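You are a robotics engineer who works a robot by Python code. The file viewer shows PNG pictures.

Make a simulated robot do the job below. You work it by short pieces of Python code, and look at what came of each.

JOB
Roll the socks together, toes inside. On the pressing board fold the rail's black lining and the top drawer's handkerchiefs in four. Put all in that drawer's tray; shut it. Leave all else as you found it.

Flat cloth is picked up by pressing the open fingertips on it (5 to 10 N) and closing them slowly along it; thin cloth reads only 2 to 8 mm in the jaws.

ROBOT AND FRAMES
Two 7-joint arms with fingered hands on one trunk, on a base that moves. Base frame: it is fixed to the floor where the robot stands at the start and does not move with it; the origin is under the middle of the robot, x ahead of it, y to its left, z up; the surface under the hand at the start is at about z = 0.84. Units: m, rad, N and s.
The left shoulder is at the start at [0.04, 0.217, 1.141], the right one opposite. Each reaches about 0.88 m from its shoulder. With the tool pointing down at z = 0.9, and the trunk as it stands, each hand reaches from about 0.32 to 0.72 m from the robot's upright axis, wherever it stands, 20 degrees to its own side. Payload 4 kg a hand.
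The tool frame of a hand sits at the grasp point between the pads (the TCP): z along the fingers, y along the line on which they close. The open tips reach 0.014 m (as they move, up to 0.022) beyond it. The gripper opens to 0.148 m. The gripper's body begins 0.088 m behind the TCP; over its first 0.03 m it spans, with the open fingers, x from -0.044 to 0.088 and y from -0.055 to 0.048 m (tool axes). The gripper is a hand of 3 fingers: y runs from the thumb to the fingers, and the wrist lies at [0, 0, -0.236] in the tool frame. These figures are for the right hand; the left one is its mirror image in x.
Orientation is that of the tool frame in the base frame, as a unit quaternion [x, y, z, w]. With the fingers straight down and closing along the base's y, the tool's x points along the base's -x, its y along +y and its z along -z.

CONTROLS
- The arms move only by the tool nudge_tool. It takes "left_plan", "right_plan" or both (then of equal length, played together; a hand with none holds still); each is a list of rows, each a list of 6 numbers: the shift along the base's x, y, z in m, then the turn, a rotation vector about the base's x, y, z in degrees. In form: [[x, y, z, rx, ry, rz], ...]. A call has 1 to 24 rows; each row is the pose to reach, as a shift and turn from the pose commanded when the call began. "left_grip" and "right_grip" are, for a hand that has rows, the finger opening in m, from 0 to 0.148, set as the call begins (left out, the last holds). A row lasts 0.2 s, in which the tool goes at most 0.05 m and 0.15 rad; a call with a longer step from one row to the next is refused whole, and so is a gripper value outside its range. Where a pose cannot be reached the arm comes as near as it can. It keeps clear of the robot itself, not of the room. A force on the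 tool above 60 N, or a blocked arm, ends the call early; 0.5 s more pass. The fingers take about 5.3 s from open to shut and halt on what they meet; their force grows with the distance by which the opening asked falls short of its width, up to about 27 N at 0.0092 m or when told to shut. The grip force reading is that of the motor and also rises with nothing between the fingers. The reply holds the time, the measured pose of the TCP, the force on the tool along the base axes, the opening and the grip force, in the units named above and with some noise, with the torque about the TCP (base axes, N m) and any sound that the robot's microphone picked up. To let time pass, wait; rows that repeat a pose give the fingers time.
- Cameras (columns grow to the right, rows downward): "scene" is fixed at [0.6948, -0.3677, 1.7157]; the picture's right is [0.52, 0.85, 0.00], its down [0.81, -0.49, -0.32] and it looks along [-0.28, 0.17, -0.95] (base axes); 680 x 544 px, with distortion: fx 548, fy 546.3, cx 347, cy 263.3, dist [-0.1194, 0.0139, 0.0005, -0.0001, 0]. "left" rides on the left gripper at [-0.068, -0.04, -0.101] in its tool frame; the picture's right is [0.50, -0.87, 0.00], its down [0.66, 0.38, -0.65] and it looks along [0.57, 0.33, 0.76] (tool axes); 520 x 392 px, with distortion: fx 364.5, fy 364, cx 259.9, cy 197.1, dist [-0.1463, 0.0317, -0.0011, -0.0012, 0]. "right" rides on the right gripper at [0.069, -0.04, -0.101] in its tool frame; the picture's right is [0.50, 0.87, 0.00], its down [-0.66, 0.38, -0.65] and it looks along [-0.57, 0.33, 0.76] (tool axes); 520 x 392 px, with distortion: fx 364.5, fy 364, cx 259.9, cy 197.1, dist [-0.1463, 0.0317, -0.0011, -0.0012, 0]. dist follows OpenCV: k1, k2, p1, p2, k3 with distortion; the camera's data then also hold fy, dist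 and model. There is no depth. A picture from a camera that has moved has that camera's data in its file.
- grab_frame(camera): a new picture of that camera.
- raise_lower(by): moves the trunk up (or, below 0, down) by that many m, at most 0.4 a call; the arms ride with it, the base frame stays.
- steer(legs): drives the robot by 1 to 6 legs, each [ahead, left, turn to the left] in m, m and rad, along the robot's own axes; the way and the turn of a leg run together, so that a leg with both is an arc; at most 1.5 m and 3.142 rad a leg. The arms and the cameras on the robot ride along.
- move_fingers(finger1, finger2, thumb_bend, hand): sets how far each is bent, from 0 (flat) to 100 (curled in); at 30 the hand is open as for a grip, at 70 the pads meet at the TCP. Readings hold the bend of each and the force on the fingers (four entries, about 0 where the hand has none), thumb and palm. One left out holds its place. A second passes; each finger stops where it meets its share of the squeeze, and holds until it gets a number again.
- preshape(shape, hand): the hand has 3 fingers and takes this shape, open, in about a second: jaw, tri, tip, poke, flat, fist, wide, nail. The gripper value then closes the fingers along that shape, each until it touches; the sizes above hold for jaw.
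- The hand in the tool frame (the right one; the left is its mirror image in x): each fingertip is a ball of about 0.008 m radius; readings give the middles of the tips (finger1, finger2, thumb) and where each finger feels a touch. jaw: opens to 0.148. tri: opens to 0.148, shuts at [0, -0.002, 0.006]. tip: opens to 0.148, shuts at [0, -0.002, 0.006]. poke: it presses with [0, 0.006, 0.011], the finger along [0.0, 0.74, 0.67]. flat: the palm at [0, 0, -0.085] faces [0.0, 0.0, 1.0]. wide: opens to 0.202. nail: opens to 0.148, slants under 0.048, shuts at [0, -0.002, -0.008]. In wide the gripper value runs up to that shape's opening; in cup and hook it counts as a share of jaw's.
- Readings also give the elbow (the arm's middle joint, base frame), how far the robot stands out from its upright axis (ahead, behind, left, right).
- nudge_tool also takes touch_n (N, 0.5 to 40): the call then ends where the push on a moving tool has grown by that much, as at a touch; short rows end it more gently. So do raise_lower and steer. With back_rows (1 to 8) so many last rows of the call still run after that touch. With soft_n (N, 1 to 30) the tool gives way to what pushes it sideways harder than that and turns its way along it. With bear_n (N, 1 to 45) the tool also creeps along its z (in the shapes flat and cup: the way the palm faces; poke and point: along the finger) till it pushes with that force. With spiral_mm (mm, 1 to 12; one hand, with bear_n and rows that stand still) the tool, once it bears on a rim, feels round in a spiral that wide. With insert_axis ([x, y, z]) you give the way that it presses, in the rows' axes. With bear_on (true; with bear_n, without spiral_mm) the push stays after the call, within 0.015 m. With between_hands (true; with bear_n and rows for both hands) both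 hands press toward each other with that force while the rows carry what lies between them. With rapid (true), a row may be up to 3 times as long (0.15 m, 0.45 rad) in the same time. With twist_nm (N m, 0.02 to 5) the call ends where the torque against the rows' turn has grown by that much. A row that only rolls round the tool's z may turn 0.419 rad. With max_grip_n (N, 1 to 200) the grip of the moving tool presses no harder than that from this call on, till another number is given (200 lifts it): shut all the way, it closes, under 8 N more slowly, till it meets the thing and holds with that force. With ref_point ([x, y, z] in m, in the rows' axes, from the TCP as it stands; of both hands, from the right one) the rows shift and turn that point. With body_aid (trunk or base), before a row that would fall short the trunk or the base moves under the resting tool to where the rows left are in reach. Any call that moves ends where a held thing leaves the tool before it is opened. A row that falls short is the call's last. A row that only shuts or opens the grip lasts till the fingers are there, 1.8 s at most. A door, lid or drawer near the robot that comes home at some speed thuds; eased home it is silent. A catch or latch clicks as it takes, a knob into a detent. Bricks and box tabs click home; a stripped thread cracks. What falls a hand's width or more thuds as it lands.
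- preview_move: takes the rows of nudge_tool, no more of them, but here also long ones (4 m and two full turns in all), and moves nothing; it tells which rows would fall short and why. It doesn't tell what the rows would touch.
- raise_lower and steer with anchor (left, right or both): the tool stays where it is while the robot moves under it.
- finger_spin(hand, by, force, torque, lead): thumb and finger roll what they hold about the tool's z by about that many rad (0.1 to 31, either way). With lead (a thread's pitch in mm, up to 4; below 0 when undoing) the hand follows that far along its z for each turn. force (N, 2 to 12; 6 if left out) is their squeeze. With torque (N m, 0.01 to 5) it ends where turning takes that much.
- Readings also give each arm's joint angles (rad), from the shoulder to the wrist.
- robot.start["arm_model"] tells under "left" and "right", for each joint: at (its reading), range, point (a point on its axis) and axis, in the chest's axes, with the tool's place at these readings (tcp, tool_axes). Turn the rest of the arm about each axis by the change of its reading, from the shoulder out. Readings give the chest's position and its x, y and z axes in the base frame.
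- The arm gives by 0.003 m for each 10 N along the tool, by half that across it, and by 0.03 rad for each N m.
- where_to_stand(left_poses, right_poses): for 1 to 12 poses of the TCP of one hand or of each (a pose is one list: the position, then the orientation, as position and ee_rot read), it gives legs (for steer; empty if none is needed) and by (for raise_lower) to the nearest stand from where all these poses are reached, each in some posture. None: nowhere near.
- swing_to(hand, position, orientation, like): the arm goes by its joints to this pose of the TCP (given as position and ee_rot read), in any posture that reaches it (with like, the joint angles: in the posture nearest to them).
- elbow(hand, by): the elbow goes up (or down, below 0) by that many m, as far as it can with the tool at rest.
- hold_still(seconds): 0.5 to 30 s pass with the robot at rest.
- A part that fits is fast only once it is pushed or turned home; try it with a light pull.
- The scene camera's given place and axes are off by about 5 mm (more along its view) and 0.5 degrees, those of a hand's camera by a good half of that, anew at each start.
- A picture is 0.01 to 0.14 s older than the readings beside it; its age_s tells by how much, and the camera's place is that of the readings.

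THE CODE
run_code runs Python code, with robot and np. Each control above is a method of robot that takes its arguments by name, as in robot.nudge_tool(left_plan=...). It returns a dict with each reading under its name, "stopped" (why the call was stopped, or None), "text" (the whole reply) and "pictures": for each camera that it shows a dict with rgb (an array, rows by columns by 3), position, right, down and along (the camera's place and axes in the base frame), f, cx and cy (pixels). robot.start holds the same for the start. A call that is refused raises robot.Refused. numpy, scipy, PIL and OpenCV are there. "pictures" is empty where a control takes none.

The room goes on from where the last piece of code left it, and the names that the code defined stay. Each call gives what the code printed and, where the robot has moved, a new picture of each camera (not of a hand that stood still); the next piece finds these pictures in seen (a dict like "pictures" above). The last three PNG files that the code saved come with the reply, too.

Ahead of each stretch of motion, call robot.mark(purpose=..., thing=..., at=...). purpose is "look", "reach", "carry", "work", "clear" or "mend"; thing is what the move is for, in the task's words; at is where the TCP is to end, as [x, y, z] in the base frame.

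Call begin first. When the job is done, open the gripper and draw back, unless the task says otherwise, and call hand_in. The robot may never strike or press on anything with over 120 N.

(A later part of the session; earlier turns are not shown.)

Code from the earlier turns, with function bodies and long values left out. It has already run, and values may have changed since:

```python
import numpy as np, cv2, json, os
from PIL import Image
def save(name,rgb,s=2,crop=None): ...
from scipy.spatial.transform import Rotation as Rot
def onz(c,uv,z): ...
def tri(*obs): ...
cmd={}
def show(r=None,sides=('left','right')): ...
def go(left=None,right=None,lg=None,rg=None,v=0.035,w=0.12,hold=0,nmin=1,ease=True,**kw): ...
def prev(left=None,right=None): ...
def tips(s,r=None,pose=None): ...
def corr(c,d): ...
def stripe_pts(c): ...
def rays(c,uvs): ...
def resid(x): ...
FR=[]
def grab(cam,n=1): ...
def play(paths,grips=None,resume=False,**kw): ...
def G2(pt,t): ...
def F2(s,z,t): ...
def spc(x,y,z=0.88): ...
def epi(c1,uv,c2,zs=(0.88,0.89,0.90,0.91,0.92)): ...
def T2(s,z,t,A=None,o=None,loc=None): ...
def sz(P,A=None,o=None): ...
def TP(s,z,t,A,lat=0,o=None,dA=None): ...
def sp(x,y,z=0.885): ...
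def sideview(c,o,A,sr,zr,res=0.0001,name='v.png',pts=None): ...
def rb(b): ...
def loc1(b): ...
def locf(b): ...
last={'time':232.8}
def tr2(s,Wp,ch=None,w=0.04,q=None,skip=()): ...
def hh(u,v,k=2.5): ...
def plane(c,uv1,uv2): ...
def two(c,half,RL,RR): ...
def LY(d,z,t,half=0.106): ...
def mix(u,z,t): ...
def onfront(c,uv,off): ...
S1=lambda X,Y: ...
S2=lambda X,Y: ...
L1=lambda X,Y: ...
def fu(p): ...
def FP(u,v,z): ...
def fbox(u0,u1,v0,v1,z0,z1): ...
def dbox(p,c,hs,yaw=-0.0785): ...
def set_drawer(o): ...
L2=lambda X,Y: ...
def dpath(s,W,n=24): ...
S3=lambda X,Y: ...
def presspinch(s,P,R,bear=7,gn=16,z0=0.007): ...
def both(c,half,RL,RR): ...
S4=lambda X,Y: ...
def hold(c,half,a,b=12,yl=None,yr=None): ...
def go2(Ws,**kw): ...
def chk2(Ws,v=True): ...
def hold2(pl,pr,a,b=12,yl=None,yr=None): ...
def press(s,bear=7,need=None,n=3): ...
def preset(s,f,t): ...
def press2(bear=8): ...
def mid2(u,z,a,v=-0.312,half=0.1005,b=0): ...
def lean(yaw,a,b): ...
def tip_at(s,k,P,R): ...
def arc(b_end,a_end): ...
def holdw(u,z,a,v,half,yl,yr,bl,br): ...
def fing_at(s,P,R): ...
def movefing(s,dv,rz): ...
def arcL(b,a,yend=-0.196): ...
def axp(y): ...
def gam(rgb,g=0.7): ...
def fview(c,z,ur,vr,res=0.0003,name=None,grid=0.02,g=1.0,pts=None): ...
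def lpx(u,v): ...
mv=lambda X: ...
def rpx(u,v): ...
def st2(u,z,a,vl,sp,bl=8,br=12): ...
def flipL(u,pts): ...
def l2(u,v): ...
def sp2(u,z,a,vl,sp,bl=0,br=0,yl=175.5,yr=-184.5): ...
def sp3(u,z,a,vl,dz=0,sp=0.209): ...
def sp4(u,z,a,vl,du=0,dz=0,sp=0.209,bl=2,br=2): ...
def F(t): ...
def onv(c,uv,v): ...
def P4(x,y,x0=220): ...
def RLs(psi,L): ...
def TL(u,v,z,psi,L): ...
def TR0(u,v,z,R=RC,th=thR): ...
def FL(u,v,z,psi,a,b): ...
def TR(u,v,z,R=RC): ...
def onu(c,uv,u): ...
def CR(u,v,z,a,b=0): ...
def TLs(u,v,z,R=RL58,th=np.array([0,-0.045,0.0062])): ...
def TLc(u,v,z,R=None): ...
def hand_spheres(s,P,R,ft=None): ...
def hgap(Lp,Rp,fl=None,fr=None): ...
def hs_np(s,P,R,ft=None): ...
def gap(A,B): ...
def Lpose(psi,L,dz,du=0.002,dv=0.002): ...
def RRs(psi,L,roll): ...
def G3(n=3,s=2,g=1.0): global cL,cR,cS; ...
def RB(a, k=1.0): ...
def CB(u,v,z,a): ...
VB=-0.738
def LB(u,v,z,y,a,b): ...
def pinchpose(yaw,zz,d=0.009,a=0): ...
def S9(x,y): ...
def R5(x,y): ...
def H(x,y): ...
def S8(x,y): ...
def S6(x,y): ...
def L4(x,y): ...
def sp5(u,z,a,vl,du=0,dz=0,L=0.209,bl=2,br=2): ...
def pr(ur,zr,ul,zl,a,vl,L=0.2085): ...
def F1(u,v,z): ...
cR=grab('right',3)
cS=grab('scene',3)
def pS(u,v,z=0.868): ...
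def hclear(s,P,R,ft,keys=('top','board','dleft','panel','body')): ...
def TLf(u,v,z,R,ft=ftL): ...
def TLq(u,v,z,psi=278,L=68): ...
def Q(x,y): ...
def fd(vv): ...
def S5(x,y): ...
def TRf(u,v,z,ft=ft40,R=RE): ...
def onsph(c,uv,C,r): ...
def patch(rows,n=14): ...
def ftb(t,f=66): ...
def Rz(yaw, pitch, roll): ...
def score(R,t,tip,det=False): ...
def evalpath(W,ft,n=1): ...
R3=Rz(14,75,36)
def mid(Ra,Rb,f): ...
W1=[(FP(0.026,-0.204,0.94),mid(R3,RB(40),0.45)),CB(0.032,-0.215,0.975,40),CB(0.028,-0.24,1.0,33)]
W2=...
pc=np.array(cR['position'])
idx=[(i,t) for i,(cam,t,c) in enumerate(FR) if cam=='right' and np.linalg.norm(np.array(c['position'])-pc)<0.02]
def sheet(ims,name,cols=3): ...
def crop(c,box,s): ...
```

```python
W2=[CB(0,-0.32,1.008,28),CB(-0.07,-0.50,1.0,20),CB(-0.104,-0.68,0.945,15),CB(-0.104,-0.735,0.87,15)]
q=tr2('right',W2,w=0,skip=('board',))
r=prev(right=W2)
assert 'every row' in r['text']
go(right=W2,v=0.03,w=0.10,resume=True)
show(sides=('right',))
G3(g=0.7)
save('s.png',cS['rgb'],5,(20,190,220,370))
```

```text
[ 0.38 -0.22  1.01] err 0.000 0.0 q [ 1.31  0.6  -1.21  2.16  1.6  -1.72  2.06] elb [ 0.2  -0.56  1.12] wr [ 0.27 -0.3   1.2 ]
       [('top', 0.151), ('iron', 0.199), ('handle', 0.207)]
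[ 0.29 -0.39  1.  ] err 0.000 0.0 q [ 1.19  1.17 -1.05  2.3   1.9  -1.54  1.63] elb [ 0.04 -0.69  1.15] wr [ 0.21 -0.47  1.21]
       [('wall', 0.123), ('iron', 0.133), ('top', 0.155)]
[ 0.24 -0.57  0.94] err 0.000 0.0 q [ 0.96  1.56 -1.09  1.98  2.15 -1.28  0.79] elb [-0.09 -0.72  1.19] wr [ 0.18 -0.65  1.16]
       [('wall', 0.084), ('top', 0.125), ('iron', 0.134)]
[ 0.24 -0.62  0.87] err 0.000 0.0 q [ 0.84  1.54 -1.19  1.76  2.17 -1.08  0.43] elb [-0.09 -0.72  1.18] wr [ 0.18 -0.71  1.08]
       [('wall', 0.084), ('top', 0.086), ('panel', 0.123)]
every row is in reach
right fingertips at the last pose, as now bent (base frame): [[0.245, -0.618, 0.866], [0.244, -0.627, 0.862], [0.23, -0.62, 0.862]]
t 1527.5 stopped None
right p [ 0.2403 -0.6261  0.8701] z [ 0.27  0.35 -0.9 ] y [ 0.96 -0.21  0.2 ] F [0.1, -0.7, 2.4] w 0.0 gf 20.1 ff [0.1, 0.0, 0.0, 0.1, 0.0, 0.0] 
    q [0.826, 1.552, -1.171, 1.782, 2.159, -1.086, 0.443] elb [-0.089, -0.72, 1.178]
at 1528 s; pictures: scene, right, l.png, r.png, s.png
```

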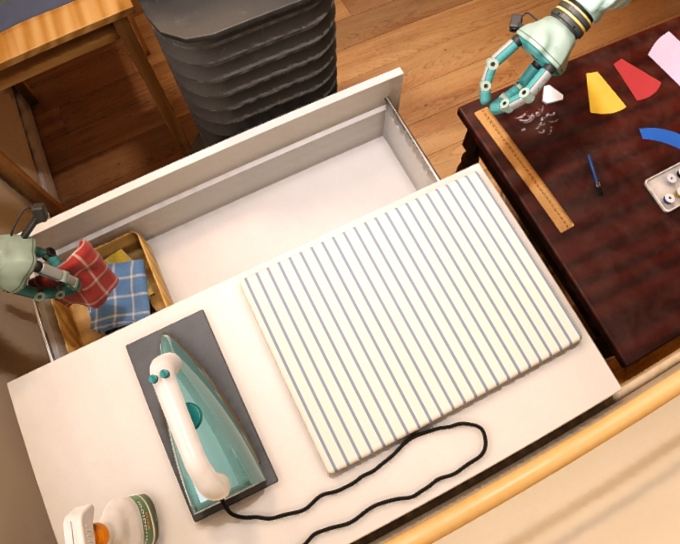

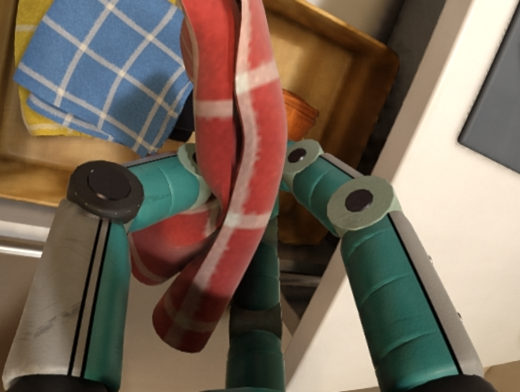

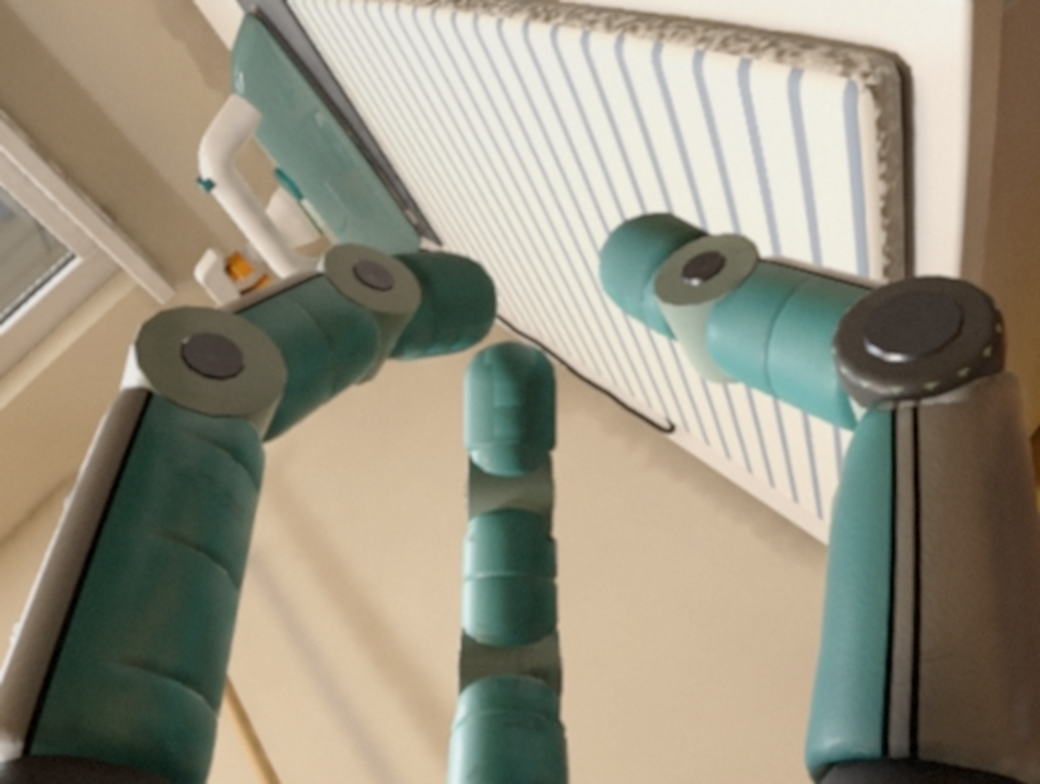

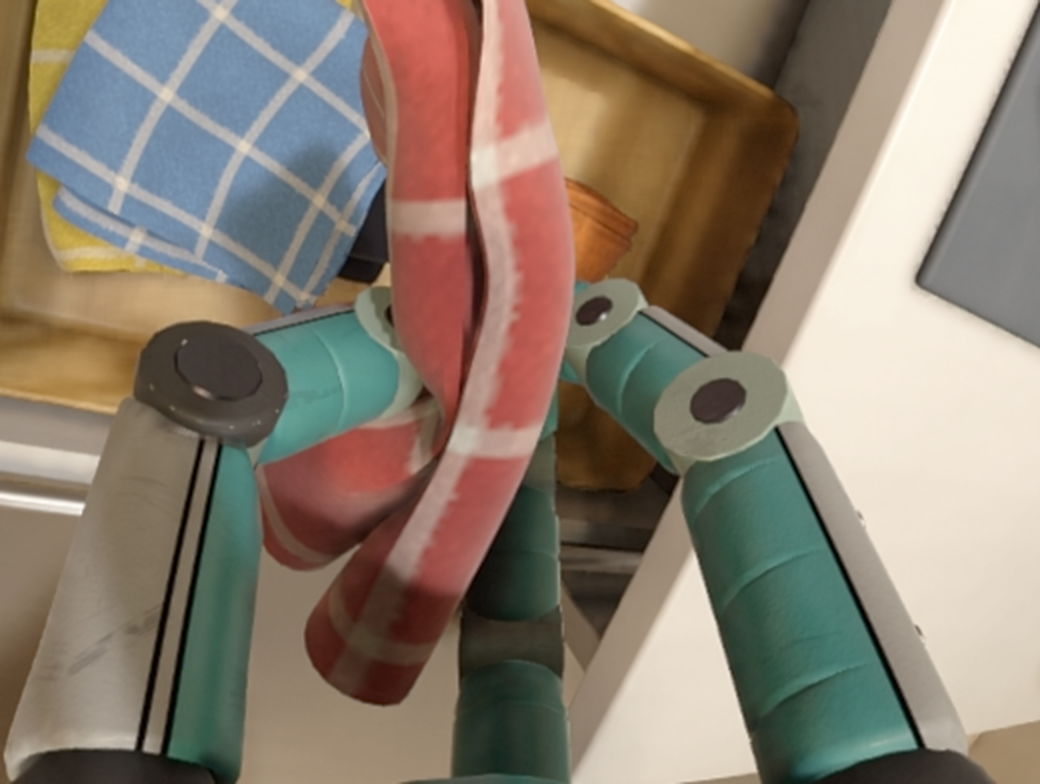

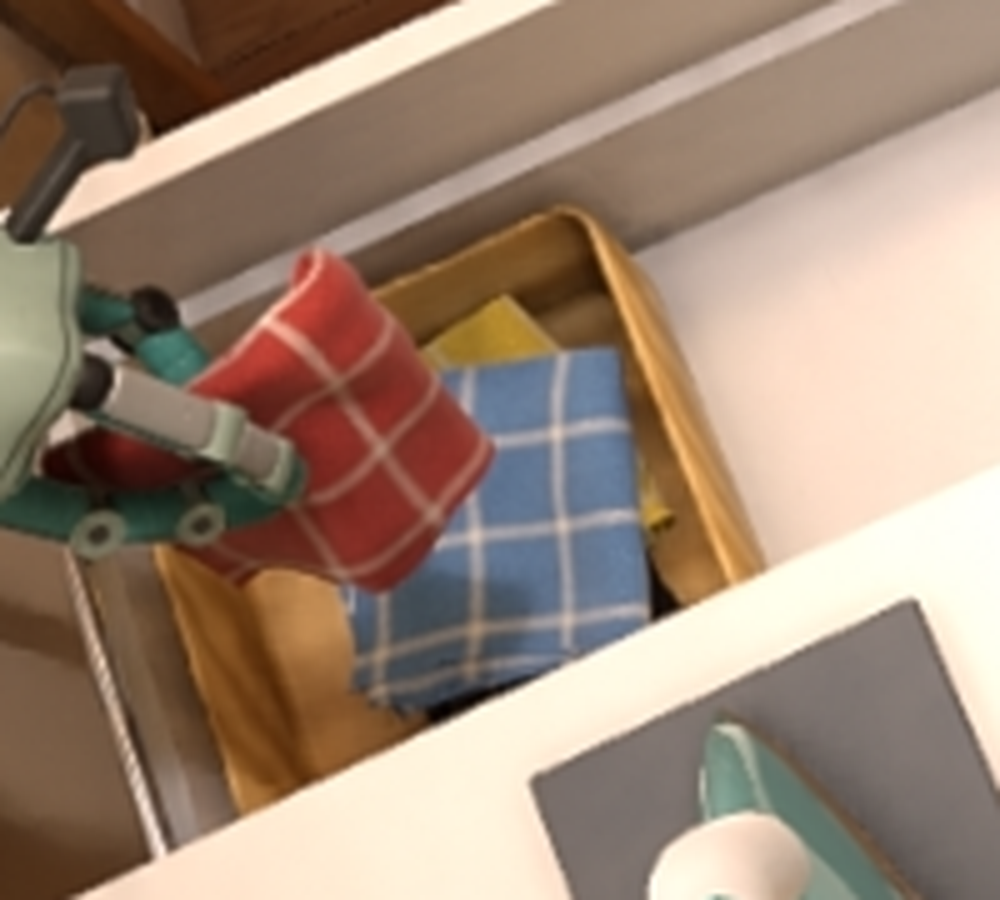

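```python
def S6(x,y): return (20+x/5-0.4,190+y/5-0.4)
C=tips('right').mean(0); print('clamp',fu(C).round(4))
for nm,px,rs in [('farL',(492,447),(0.09,0.1)),('hemC',(388,590),(0.07,0.078)),('farR',(238,582),(0.085,0.093)),('nearL',(318,250),(0.08,0.088)),('nearR',(45,465),(0.065,0.073))]:
    print(nm,[[fu(p).round(3) for p in onsph(cS,S6(*px),C,r_)] for r_ in rs])
for px in [(363,75),(385,165)]:
    p,e=tri((cS,S6(492,447)),(cR,H(*px))); print(fu(p).round(4),e)
print('blue corners')
for nm,obs in [('nearR',[(cR,H(28,160))]),('farR',[(cR,H(290,315))]),]:
    print(nm,[fu(onz(cR,obs[0][1],z)).round(3) for z in (0.64,0.655)])
print('nearL',fu(onz(cS,S6(615,348),0.65)).round(3),'farL',fu(onz(cS,S6(650,620),0.645)).round(3),'farR',fu(onz(cS,S6(365,700),0.635)).round(3))
for a,b in [((557,432),(222,10)),((475,537),(245,148)),((560,523),(300,75)),((474,632),(318,200))]:
    p,e=tri((cS,S6(*a)),(cR,H(*b))); print('x',fu(p).round(4),e)
fview(cR,0.65,(-0.26,0.08),(-0.85,-0.6),0.0004,'f.png',0.02,g=0.8)
```

```text
clamp [-0.1055 -0.7336  0.8631]
farL [[array([-0.068, -0.654,  0.881]), array([-0.109, -0.676,  0.794])], [array([-0.061, -0.65 ,  0.895]), array([-0.116, -0.68 ,  0.779])]]
hemC [[array([-0.042, -0.704,  0.87 ]), array([-0.072, -0.726,  0.802])], [array([-0.037, -0.7  ,  0.882]), array([-0.078, -0.729,  0.79 ])]]
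farR [[array([-0.044, -0.731,  0.921]), array([-0.105, -0.779,  0.791])], [array([-0.04 , -0.728,  0.929]), array([-0.108, -0.782,  0.783])]]
nearL [[array([-0.148, -0.679,  0.903]), array([-0.174, -0.692,  0.86 ])], [array([-0.139, -0.674,  0.919]), array([-0.183, -0.697,  0.844])]]
nearR [[array([-0.123, -0.788,  0.896])], [array([-0.109, -0.778,  0.921]), array([-0.137, -0.799,  0.871])]]
[-0.1259 -0.69    0.7556] [0.0043, 0.0043]
[-0.1178 -0.6996  0.7687] [0.0172, 0.0172]
blue corners
nearR [array([-0.226, -0.765,  0.64 ]), array([-0.224, -0.762,  0.655])]
farR [array([-0.104, -0.805,  0.64 ]), array([-0.107, -0.8  ,  0.655])]
nearL [-0.196 -0.651  0.65 ] farL [-0.08  -0.679  0.645] farR [-0.106 -0.802  0.635]
x [-0.1671 -0.6844  0.6591] [0.0005, 0.0005]
x [-0.1441 -0.7336  0.6496] [0.001, 0.001]
x [-0.1313 -0.6977  0.655 ] [0.0009, 0.0009]
x [-0.1076 -0.7472  0.6467] [0.0001, 0.0001]
at 1528 s; pictures: f.png
```

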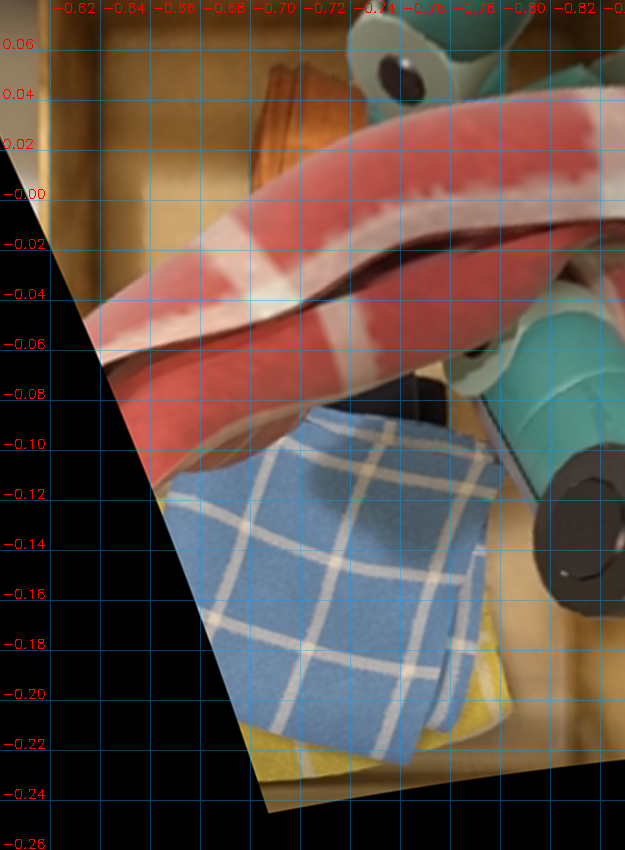

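```python
VR=-0.736
W3=[CB(-0.094,VR,0.82,16),CB(-0.078,VR,0.78,18),CB(-0.066,VR,0.752,19),CB(-0.068,VR,0.733,20),CB(-0.086,VR,0.719,21),CB(-0.108,VR,0.708,21)]
W4=[CB(-0.127,VR,0.70,18),CB(-0.139,VR,0.693,16),CB(-0.146,VR,0.687,14)]
for w in W3+W4: print(fu(w[0]).round(3),hclear('right',*w,last['right_fingertips'],keys=('top','panel','dright','trayR','trayF')))
q=tr2('right',W3+W4,w=0,skip=('board',))
r=prev(right=W3+W4)
assert 'every row' in r['text']
go(right=W3,v=0.012,w=0.06,resume=True)
show(sides=('right',))
G3(g=0.7)
save('s.png',cS['rgb'],5,(20,190,220,370))
```

```text
[-0.094 -0.736  0.82 ] {'top': (0.0645, 'f0'), 'panel': (0.108, 'f2'), 'dright': (0.0907, 'f1'), 'trayR': (0.1222, 'f1'), 'trayF': (0.1446, 'f2')}
[-0.078 -0.736  0.78 ] {'top': (0.0486, 'f0'), 'panel': (0.112, 'f2'), 'dright': (0.0617, 'f1'), 'trayR': (0.0903, 'f1'), 'trayF': (0.1269, 'f2')}
[-0.066 -0.736  0.752] {'top': (0.0398, 'f0'), 'panel': (0.1109, 'cam'), 'dright': (0.0481, 'f1'), 'trayR': (0.069, 'f1'), 'trayF': (0.1189, 'f2')}
[-0.068 -0.736  0.733] {'top': (0.0459, 'body'), 'panel': (0.1007, 'cam'), 'dright': (0.0402, 'f1'), 'trayR': (0.0546, 'f1'), 'trayF': (0.1079, 'f2')}
[-0.086 -0.736  0.719] {'top': (0.0658, 'body'), 'panel': (0.078, 'cam'), 'dright': (0.0345, 'f1'), 'trayR': (0.0448, 'f1'), 'trayF': (0.0854, 'f2')}
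[-0.108 -0.736  0.708] {'top': (0.0886, 'body'), 'panel': (0.0549, 'cam'), 'dright': (0.0301, 'f1'), 'trayR': (0.0383, 'f1'), 'trayF': (0.0611, 'f2')}
[-0.127 -0.736  0.7  ] {'top': (0.1033, 'body'), 'panel': (0.0417, 'cam'), 'dright': (0.027, 'body'), 'trayR': (0.0346, 'f1'), 'trayF': (0.0425, 'f2')}
[-0.139 -0.736  0.693] {'top': (0.1127, 'body'), 'panel': (0.0337, 'cam'), 'dright': (0.0242, 'body'), 'trayR': (0.0319, 'f1'), 'trayF': (0.0303, 'f2')}
[-0.146 -0.736  0.687] {'top': (0.1172, 'body'), 'panel': (0.0308, 'cam'), 'dright': (0.022, 'body'), 'trayR': (0.0293, 'f1'), 'trayF': (0.0235, 'f2')}
[ 0.25 -0.63  0.82] err 0.000 0.0 q [ 0.76  1.46 -1.21  1.68  2.11 -0.96  0.34] elb [-0.07 -0.72  1.15] wr [ 0.18 -0.71  1.03]
       [('top', 0.065), ('wall', 0.086), ('dright', 0.089)]
[ 0.27 -0.63  0.78] err 0.000 0.0 q [ 0.71  1.38 -1.22  1.57  2.1  -0.86  0.23] elb [-0.05 -0.71  1.13] wr [ 0.19 -0.71  0.99]
       [('top', 0.048), ('dright', 0.06), ('trayR', 0.092)]
[ 0.28 -0.63  0.75] err 0.000 0.0 q [ 0.68  1.31 -1.22  1.48  2.1  -0.82  0.15] elb [-0.04 -0.7   1.11] wr [ 0.2  -0.71  0.96]
       [('top', 0.04), ('dright', 0.048), ('trayR', 0.068)]
[ 0.28 -0.63  0.73] err 0.000 0.0 q [ 0.63  1.29 -1.22  1.45  2.11 -0.76  0.08] elb [-0.04 -0.7   1.1 ] wr [ 0.19 -0.71  0.94]
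       [('dright', 0.045), ('top', 0.048), ('trayR', 0.053)]
[ 0.26 -0.63  0.72] err 0.000 0.0 q [ 0.56  1.31 -1.22  1.48  2.12 -0.67  0.  ] elb [-0.05 -0.7   1.09] wr [ 0.17 -0.71  0.92]
       [('dright', 0.039), ('trayR', 0.043), ('panel', 0.062)]
[ 0.24 -0.63  0.71] err 0.000 0.0 q [ 0.5   1.33 -1.23  1.51  2.13 -0.6  -0.06] elb [-0.06 -0.71  1.1 ] wr [ 0.15 -0.71  0.91]
       [('dright', 0.031), ('trayR', 0.037), ('panel', 0.04)]
[ 0.22 -0.62  0.7 ] err 0.000 0.0 q [ 0.49  1.34 -1.25  1.52  2.12 -0.62 -0.02] elb [-0.06 -0.71  1.1 ] wr [ 0.14 -0.71  0.91]
       [('dright', 0.027), ('panel', 0.031), ('trayR', 0.034)]
[ 0.21 -0.62  0.69] err 0.000 0.0 q [ 0.49  1.34 -1.26  1.52  2.12 -0.63 -0.01] elb [-0.06 -0.71  1.1 ] wr [ 0.14 -0.7   0.9 ]
       [('dright', 0.023), ('panel', 0.025), ('trayR', 0.032)]
[ 0.2  -0.62  0.69] err 0.000 0.0 q [ 0.49  1.33 -1.27  1.5   2.12 -0.66  0.02] elb [-0.06 -0.7   1.1 ] wr [ 0.14 -0.7   0.9 ]
       [('dright', 0.02), ('panel', 0.022), ('trayF', 0.026)]
every row is in reach
right fingertips at the last pose, as now bent (base frame): [[0.203, -0.616, 0.682], [0.202, -0.625, 0.679], [0.188, -0.618, 0.679]]
t 1532.0 stopped None
right p [ 0.2369 -0.6265  0.7086] z [ 0.36  0.34 -0.87] y [ 0.93 -0.21  0.3 ] F [0.8, -1.5, 1.9] w 0.0 gf 20.3 ff [0.1, 0.0, 0.0, 0.0, 0.1, 0.0] 
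    q [0.482, 1.34, -1.201, 1.522, 2.126, -0.599, -0.052] elb [-0.06, -0.707, 1.099]
at 1532 s; pictures: scene, right, l.png, r.png, s.png
```

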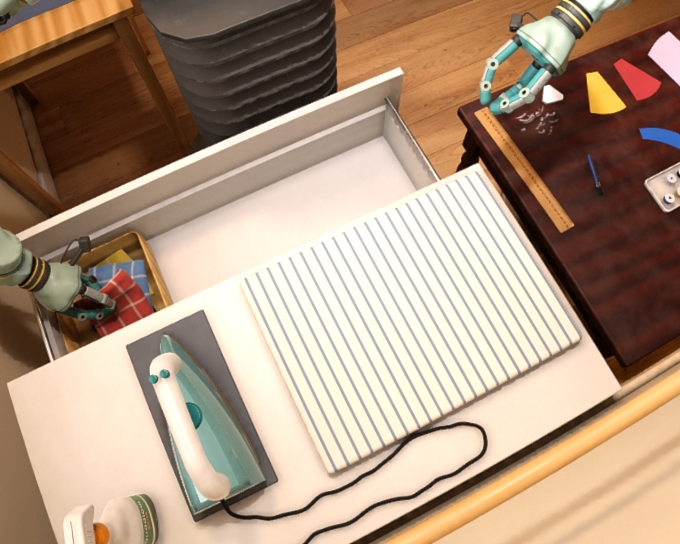

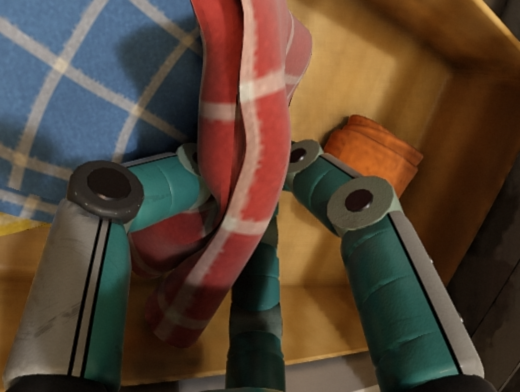

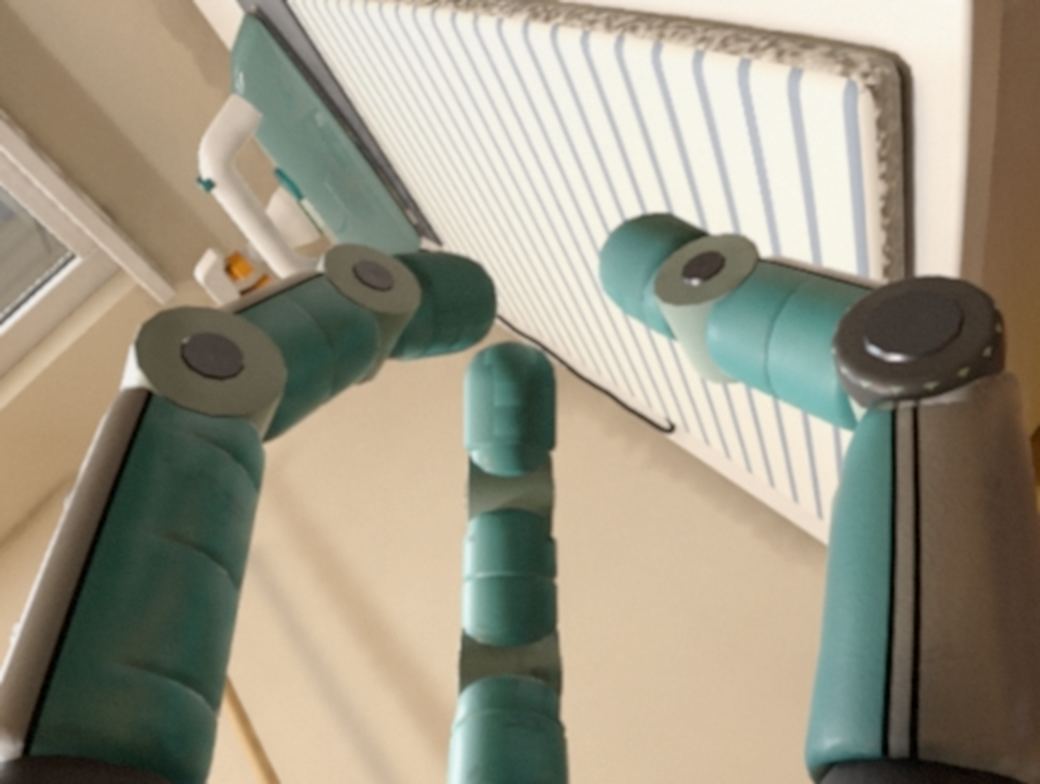

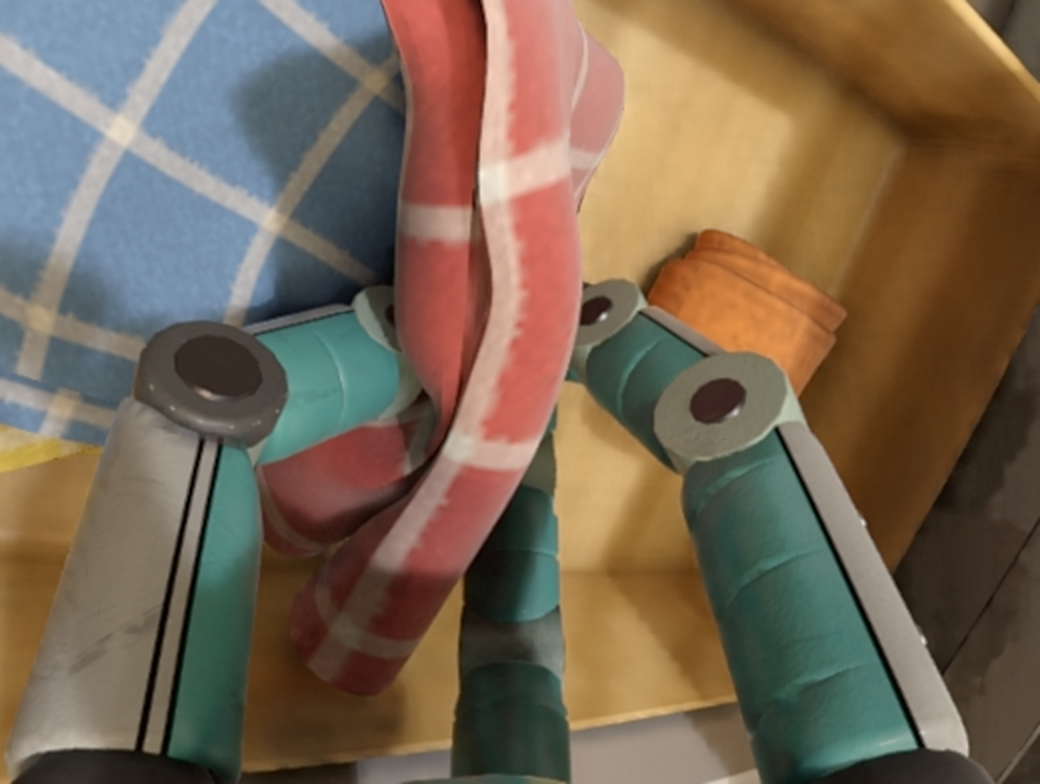

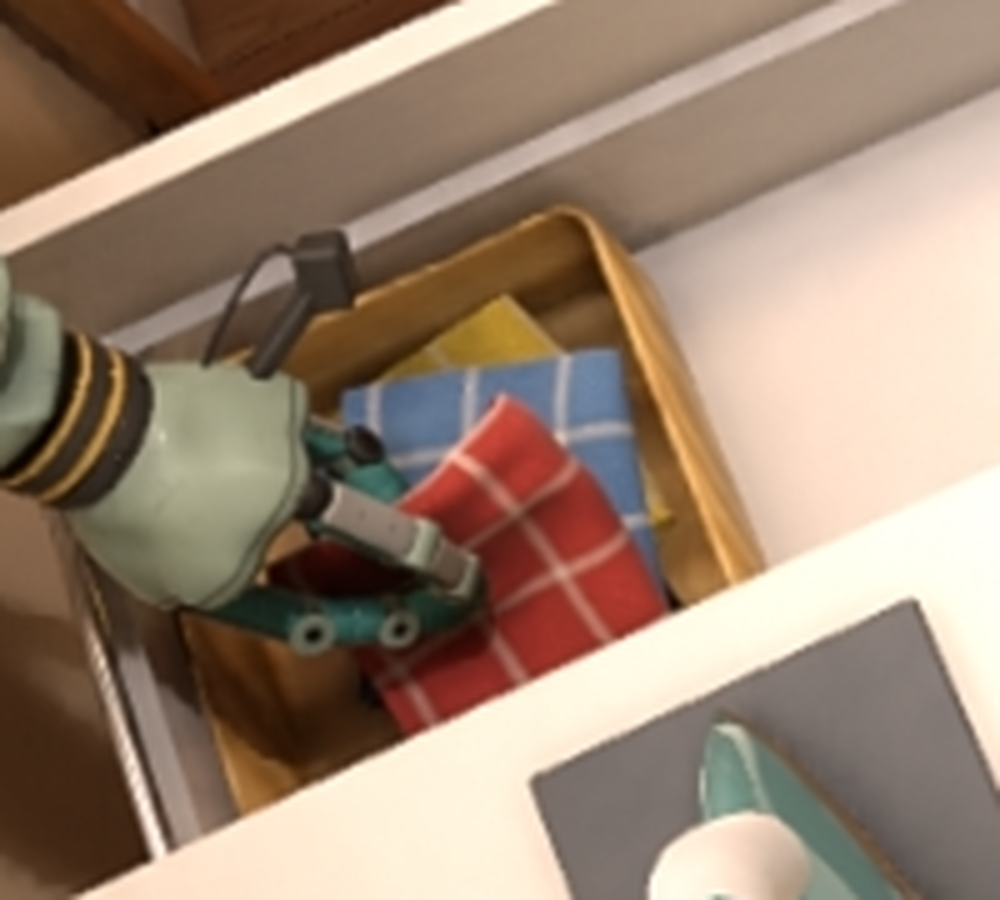

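```python
go(right=W4,v=0.010,w=0.05,resume=True)
show(sides=('right',))
G3(g=0.7)
save('s.png',cS['rgb'],5,(20,190,220,370))
```

```text
t 1533.8 stopped None
right p [ 0.1986 -0.6237  0.6877] z [ 0.25  0.36 -0.9 ] y [ 0.96 -0.21  0.19] F [0.6, -1.3, 1.8] w 0.0 gf 20.2 ff [0.1, 0.0, 0.1, 0.1, 0.1, 0.0] 
    q [0.506, 1.34, -1.297, 1.513, 2.142, -0.649, -0.003] elb [-0.06, -0.707, 1.101]
at 1534 s; pictures: scene, right, l.png, r.png, s.png
```

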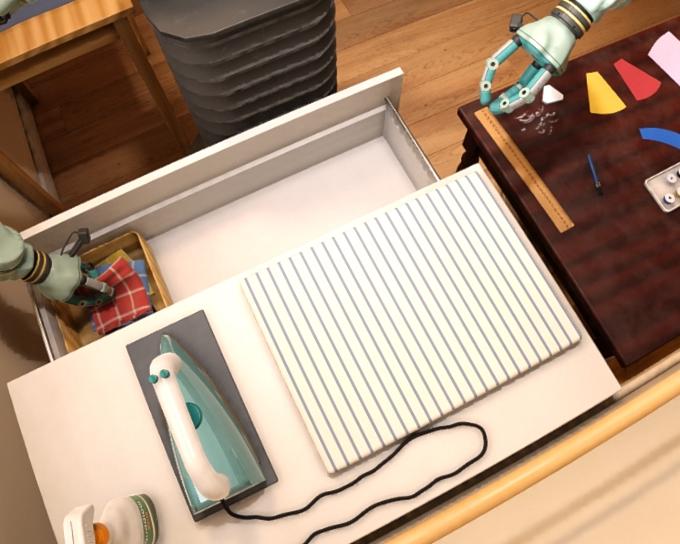

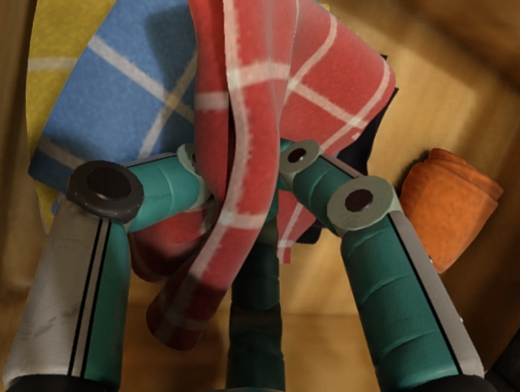

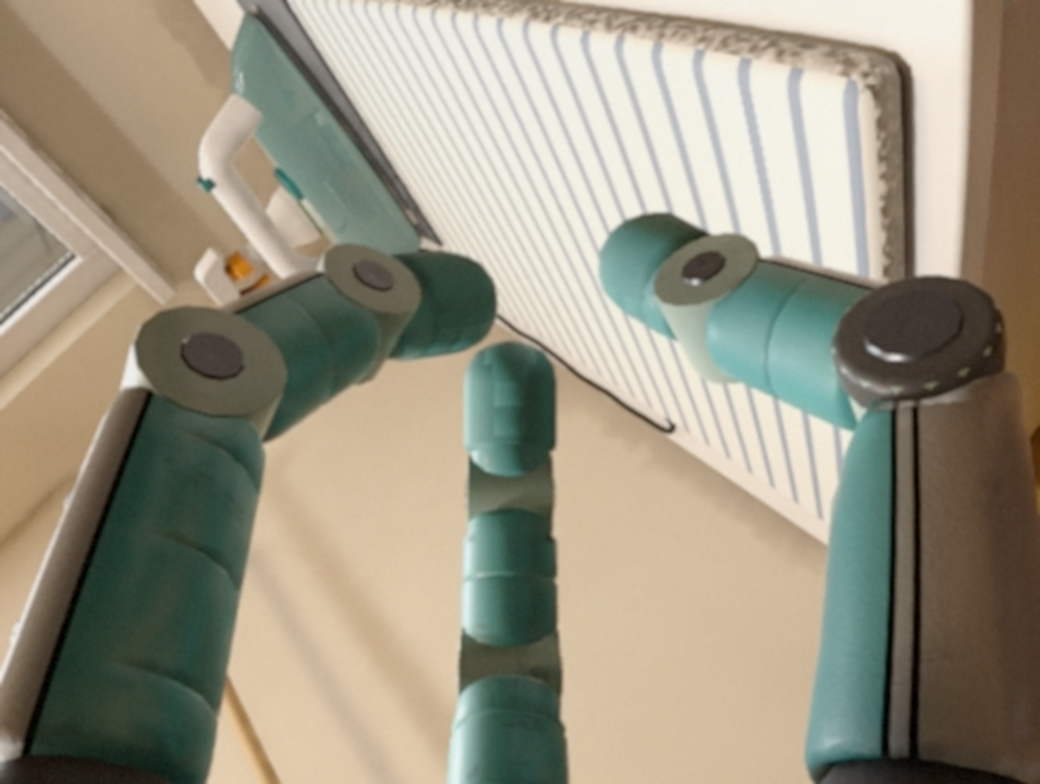

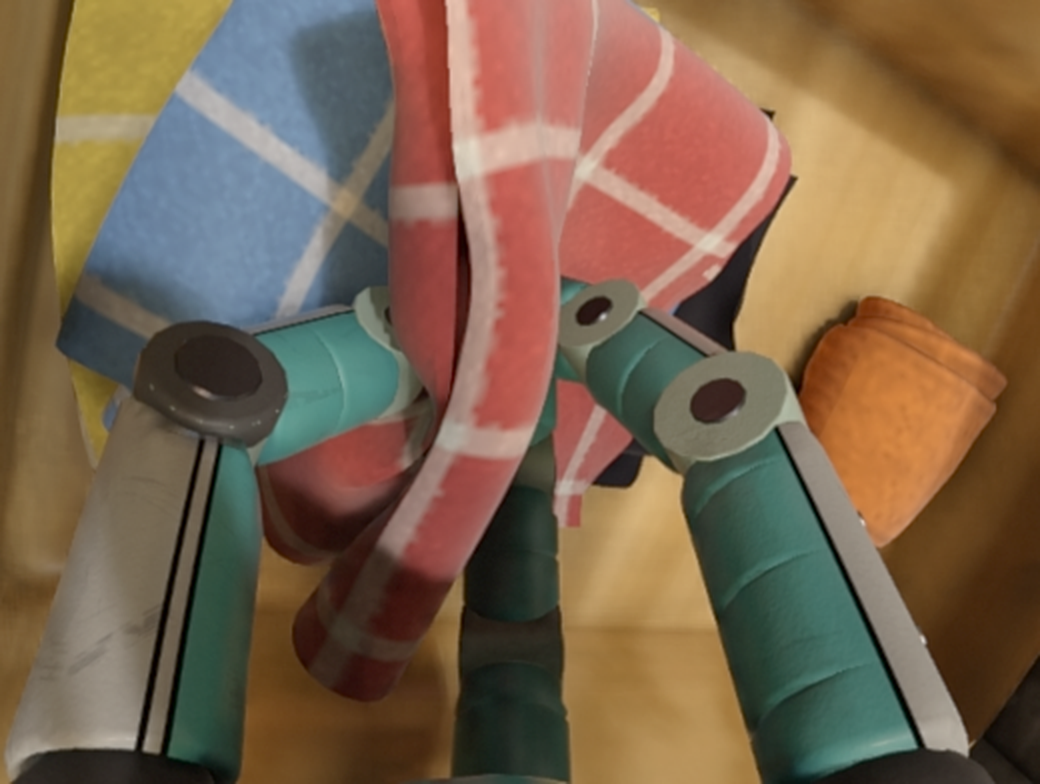

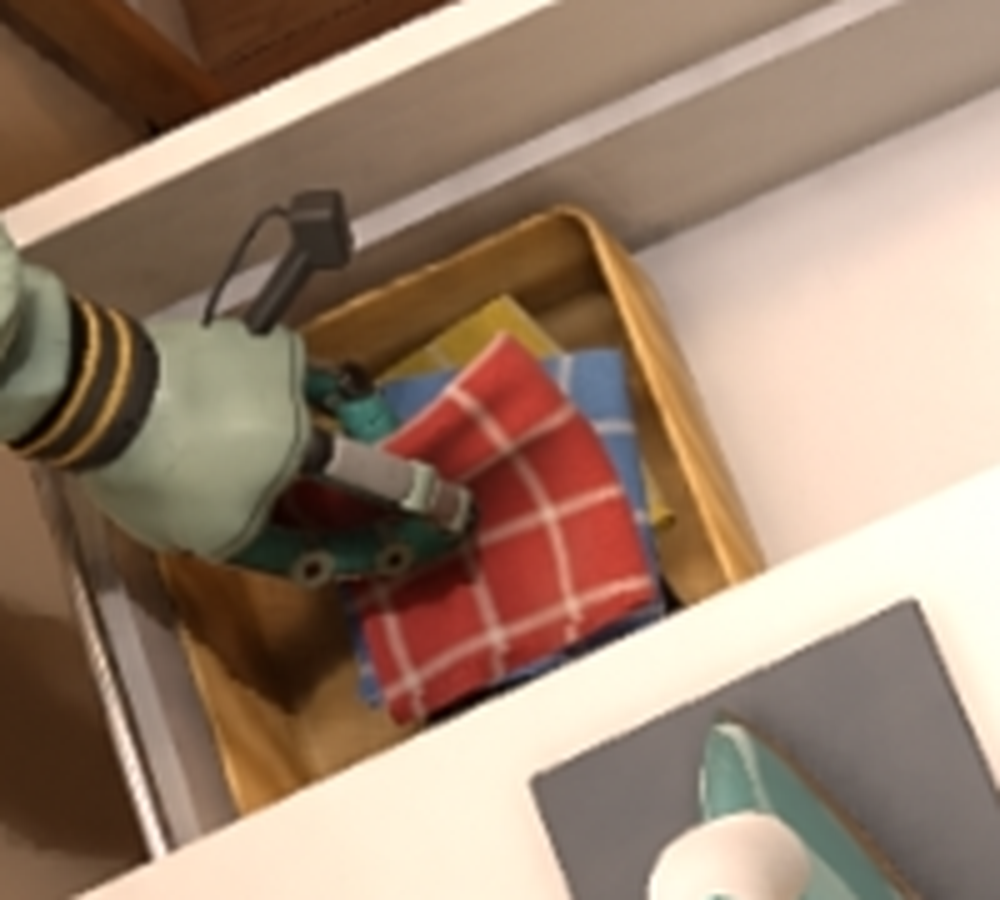

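```python
robot.mark(purpose='clear',thing='red handkerchief',at=list(map(float,FP(-0.187,VR,0.697))))
p0,R0=cmd['right']
play({'right':[(p0,R0)]*6},{'right':0.035},resume=True)
print(last['right_bend'],last['right_width'],[fu(p).round(4) for p in tips('right')])
W5=[LB(-0.160,VR,0.690,-371,5,-19),LB(-0.175,VR,0.692,-369,-4,-15),LB(-0.187,VR,0.697,-367,-12,-11)]
for w in W5: print(fu(w[0]).round(3),[fu(p).round(3) for p in tips('right',pose=w)],hclear('right',*w,last['right_fingertips'],keys=('top','panel','dright','dfront','trayR','trayF')))
G3(g=0.7)
save('s.png',cS['rgb'],5,(20,190,220,370))
```

```text
[60.0, 60.0, 60.0] 0.0356 [array([-0.1311, -0.7161,  0.693 ]), array([-0.1335, -0.7569,  0.6762]), array([-0.1691, -0.7319,  0.6767])]
[-0.16  -0.736  0.69 ] [array([-0.144, -0.715,  0.692]), array([-0.149, -0.756,  0.678]), array([-0.184, -0.732,  0.683])] {'top': (0.1145, 'body'), 'panel': (0.0347, 'cam'), 'dright': (0.0296, 'body'), 'dfront': (0.026, 'f2'), 'trayR': (0.0249, 'f1'), 'trayF': (0.0127, 'f2')}
[-0.175 -0.736  0.692] [array([-0.161, -0.714,  0.691]), array([-0.164, -0.756,  0.68 ]), array([-0.2  , -0.733,  0.688])] {'top': (0.1077, 'body'), 'panel': (0.0287, 'f2'), 'dright': (0.0362, 'f1'), 'dfront': (0.0171, 'f2'), 'trayR': (0.0282, 'f1'), 'trayF': (0.0045, 'f2')}
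[-0.187 -0.736  0.697] [array([-0.174, -0.713,  0.692]), array([-0.177, -0.757,  0.685]), array([-0.213, -0.735,  0.696])] {'top': (0.0961, 'body'), 'panel': (0.0228, 'f2'), 'dright': (0.0425, 'f1'), 'dfront': (0.0123, 'f2'), 'trayR': (0.0323, 'f1'), 'trayF': (-0.0019, 'f2')}
at 1536 s; pictures: scene, right, l.png, r.png, s.png
```

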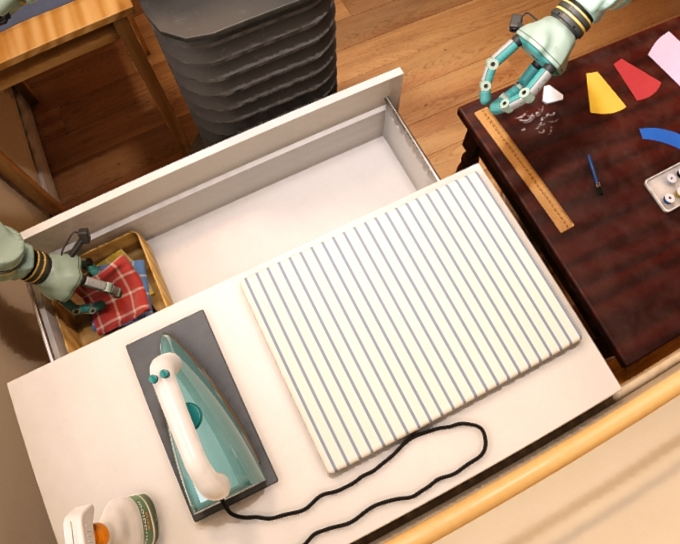

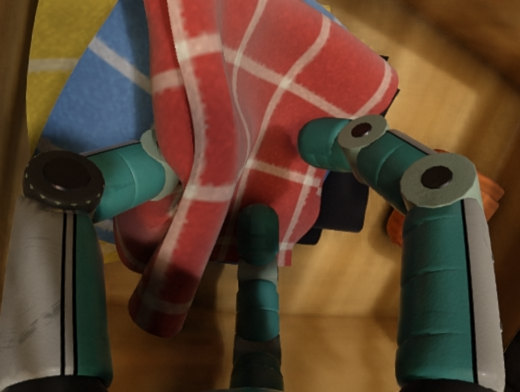

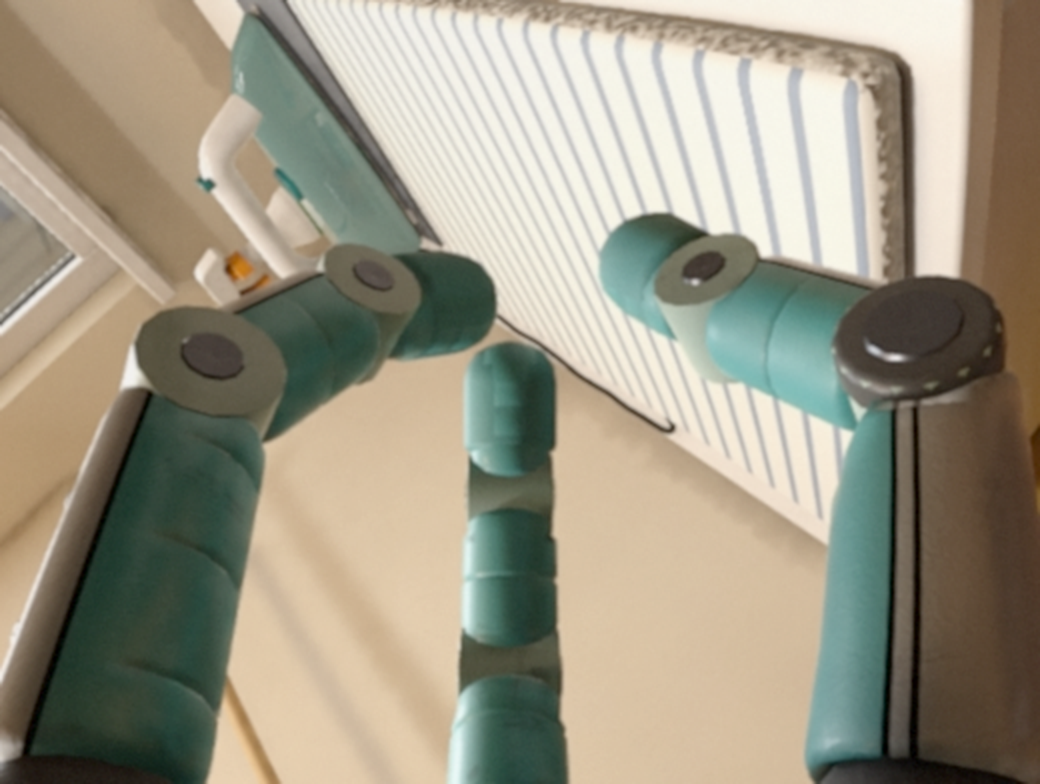

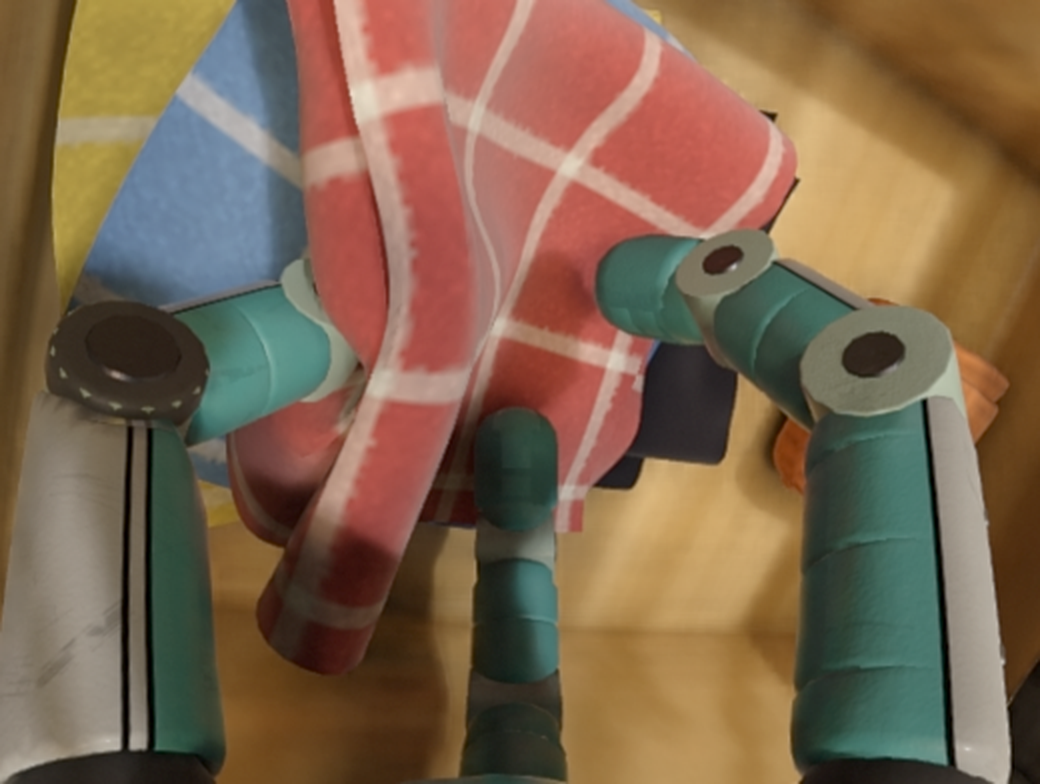

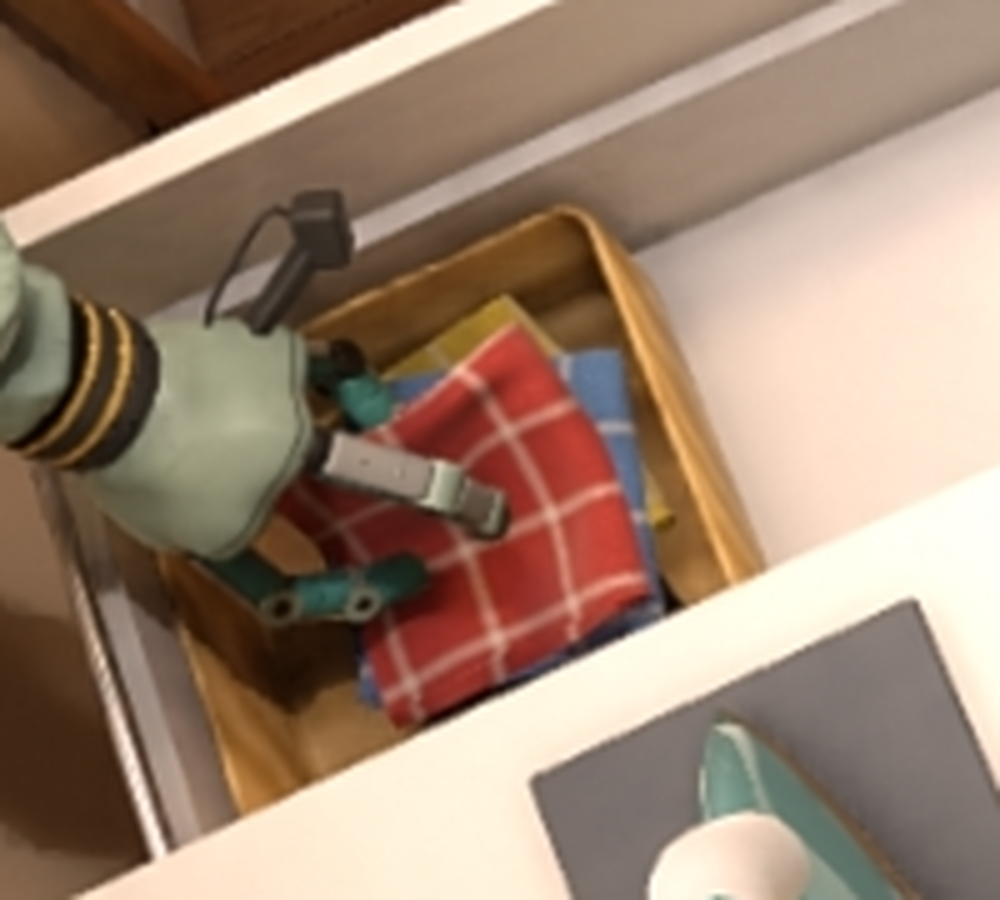

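```python
W5=[LB(-0.160,VR,0.688,-371,5,-19),LB(-0.174,VR,0.689,-369,-4,-15),LB(-0.185,VR,0.694,-367,-12,-11)]
for w in W5: print(fu(w[0]).round(3),[fu(p).round(3) for p in tips('right',pose=w)],hclear('right',*w,last['right_fingertips'],keys=('trayF',)))
go(right=W5,v=0.008,w=0.07,resume=True)
show(sides=('right',))
print([fu(p).round(4) for p in tips('right')])
G3(g=0.7)
save('s.png',cS['rgb'],5,(20,190,220,370))
```

```text
[-0.16  -0.736  0.688] [array([-0.144, -0.715,  0.69 ]), array([-0.149, -0.756,  0.676]), array([-0.184, -0.732,  0.681])] {'trayF': (0.0121, 'f2')}
[-0.174 -0.736  0.689] [array([-0.16 , -0.714,  0.688]), array([-0.163, -0.756,  0.677]), array([-0.199, -0.733,  0.685])] {'trayF': (0.0051, 'f2')}
[-0.185 -0.736  0.694] [array([-0.172, -0.713,  0.689]), array([-0.175, -0.757,  0.682]), array([-0.211, -0.735,  0.693])] {'trayF': (-0.0017, 'f2')}
t 1538.1 stopped None
right p [ 0.16   -0.6205  0.6945] z [-0.19  0.21 -0.96] y [ 0.97 -0.1  -0.22] F [-1.0, -1.3, 1.1] w 0.0353 gf 0.0 ff [0.1, 0.1, 0.0, 0.0, 0.0, 0.0] 
    q [0.761, 1.248, -1.426, 1.525, 1.957, -1.283, 0.593] elb [-0.018, -0.698, 1.093]
[array([-0.1719, -0.7144,  0.69  ]), array([-0.1746, -0.7579,  0.6825]), array([-0.2104, -0.736 ,  0.6936])]
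at 1538 s; pictures: scene, right, l.png, r.png, s.png
```

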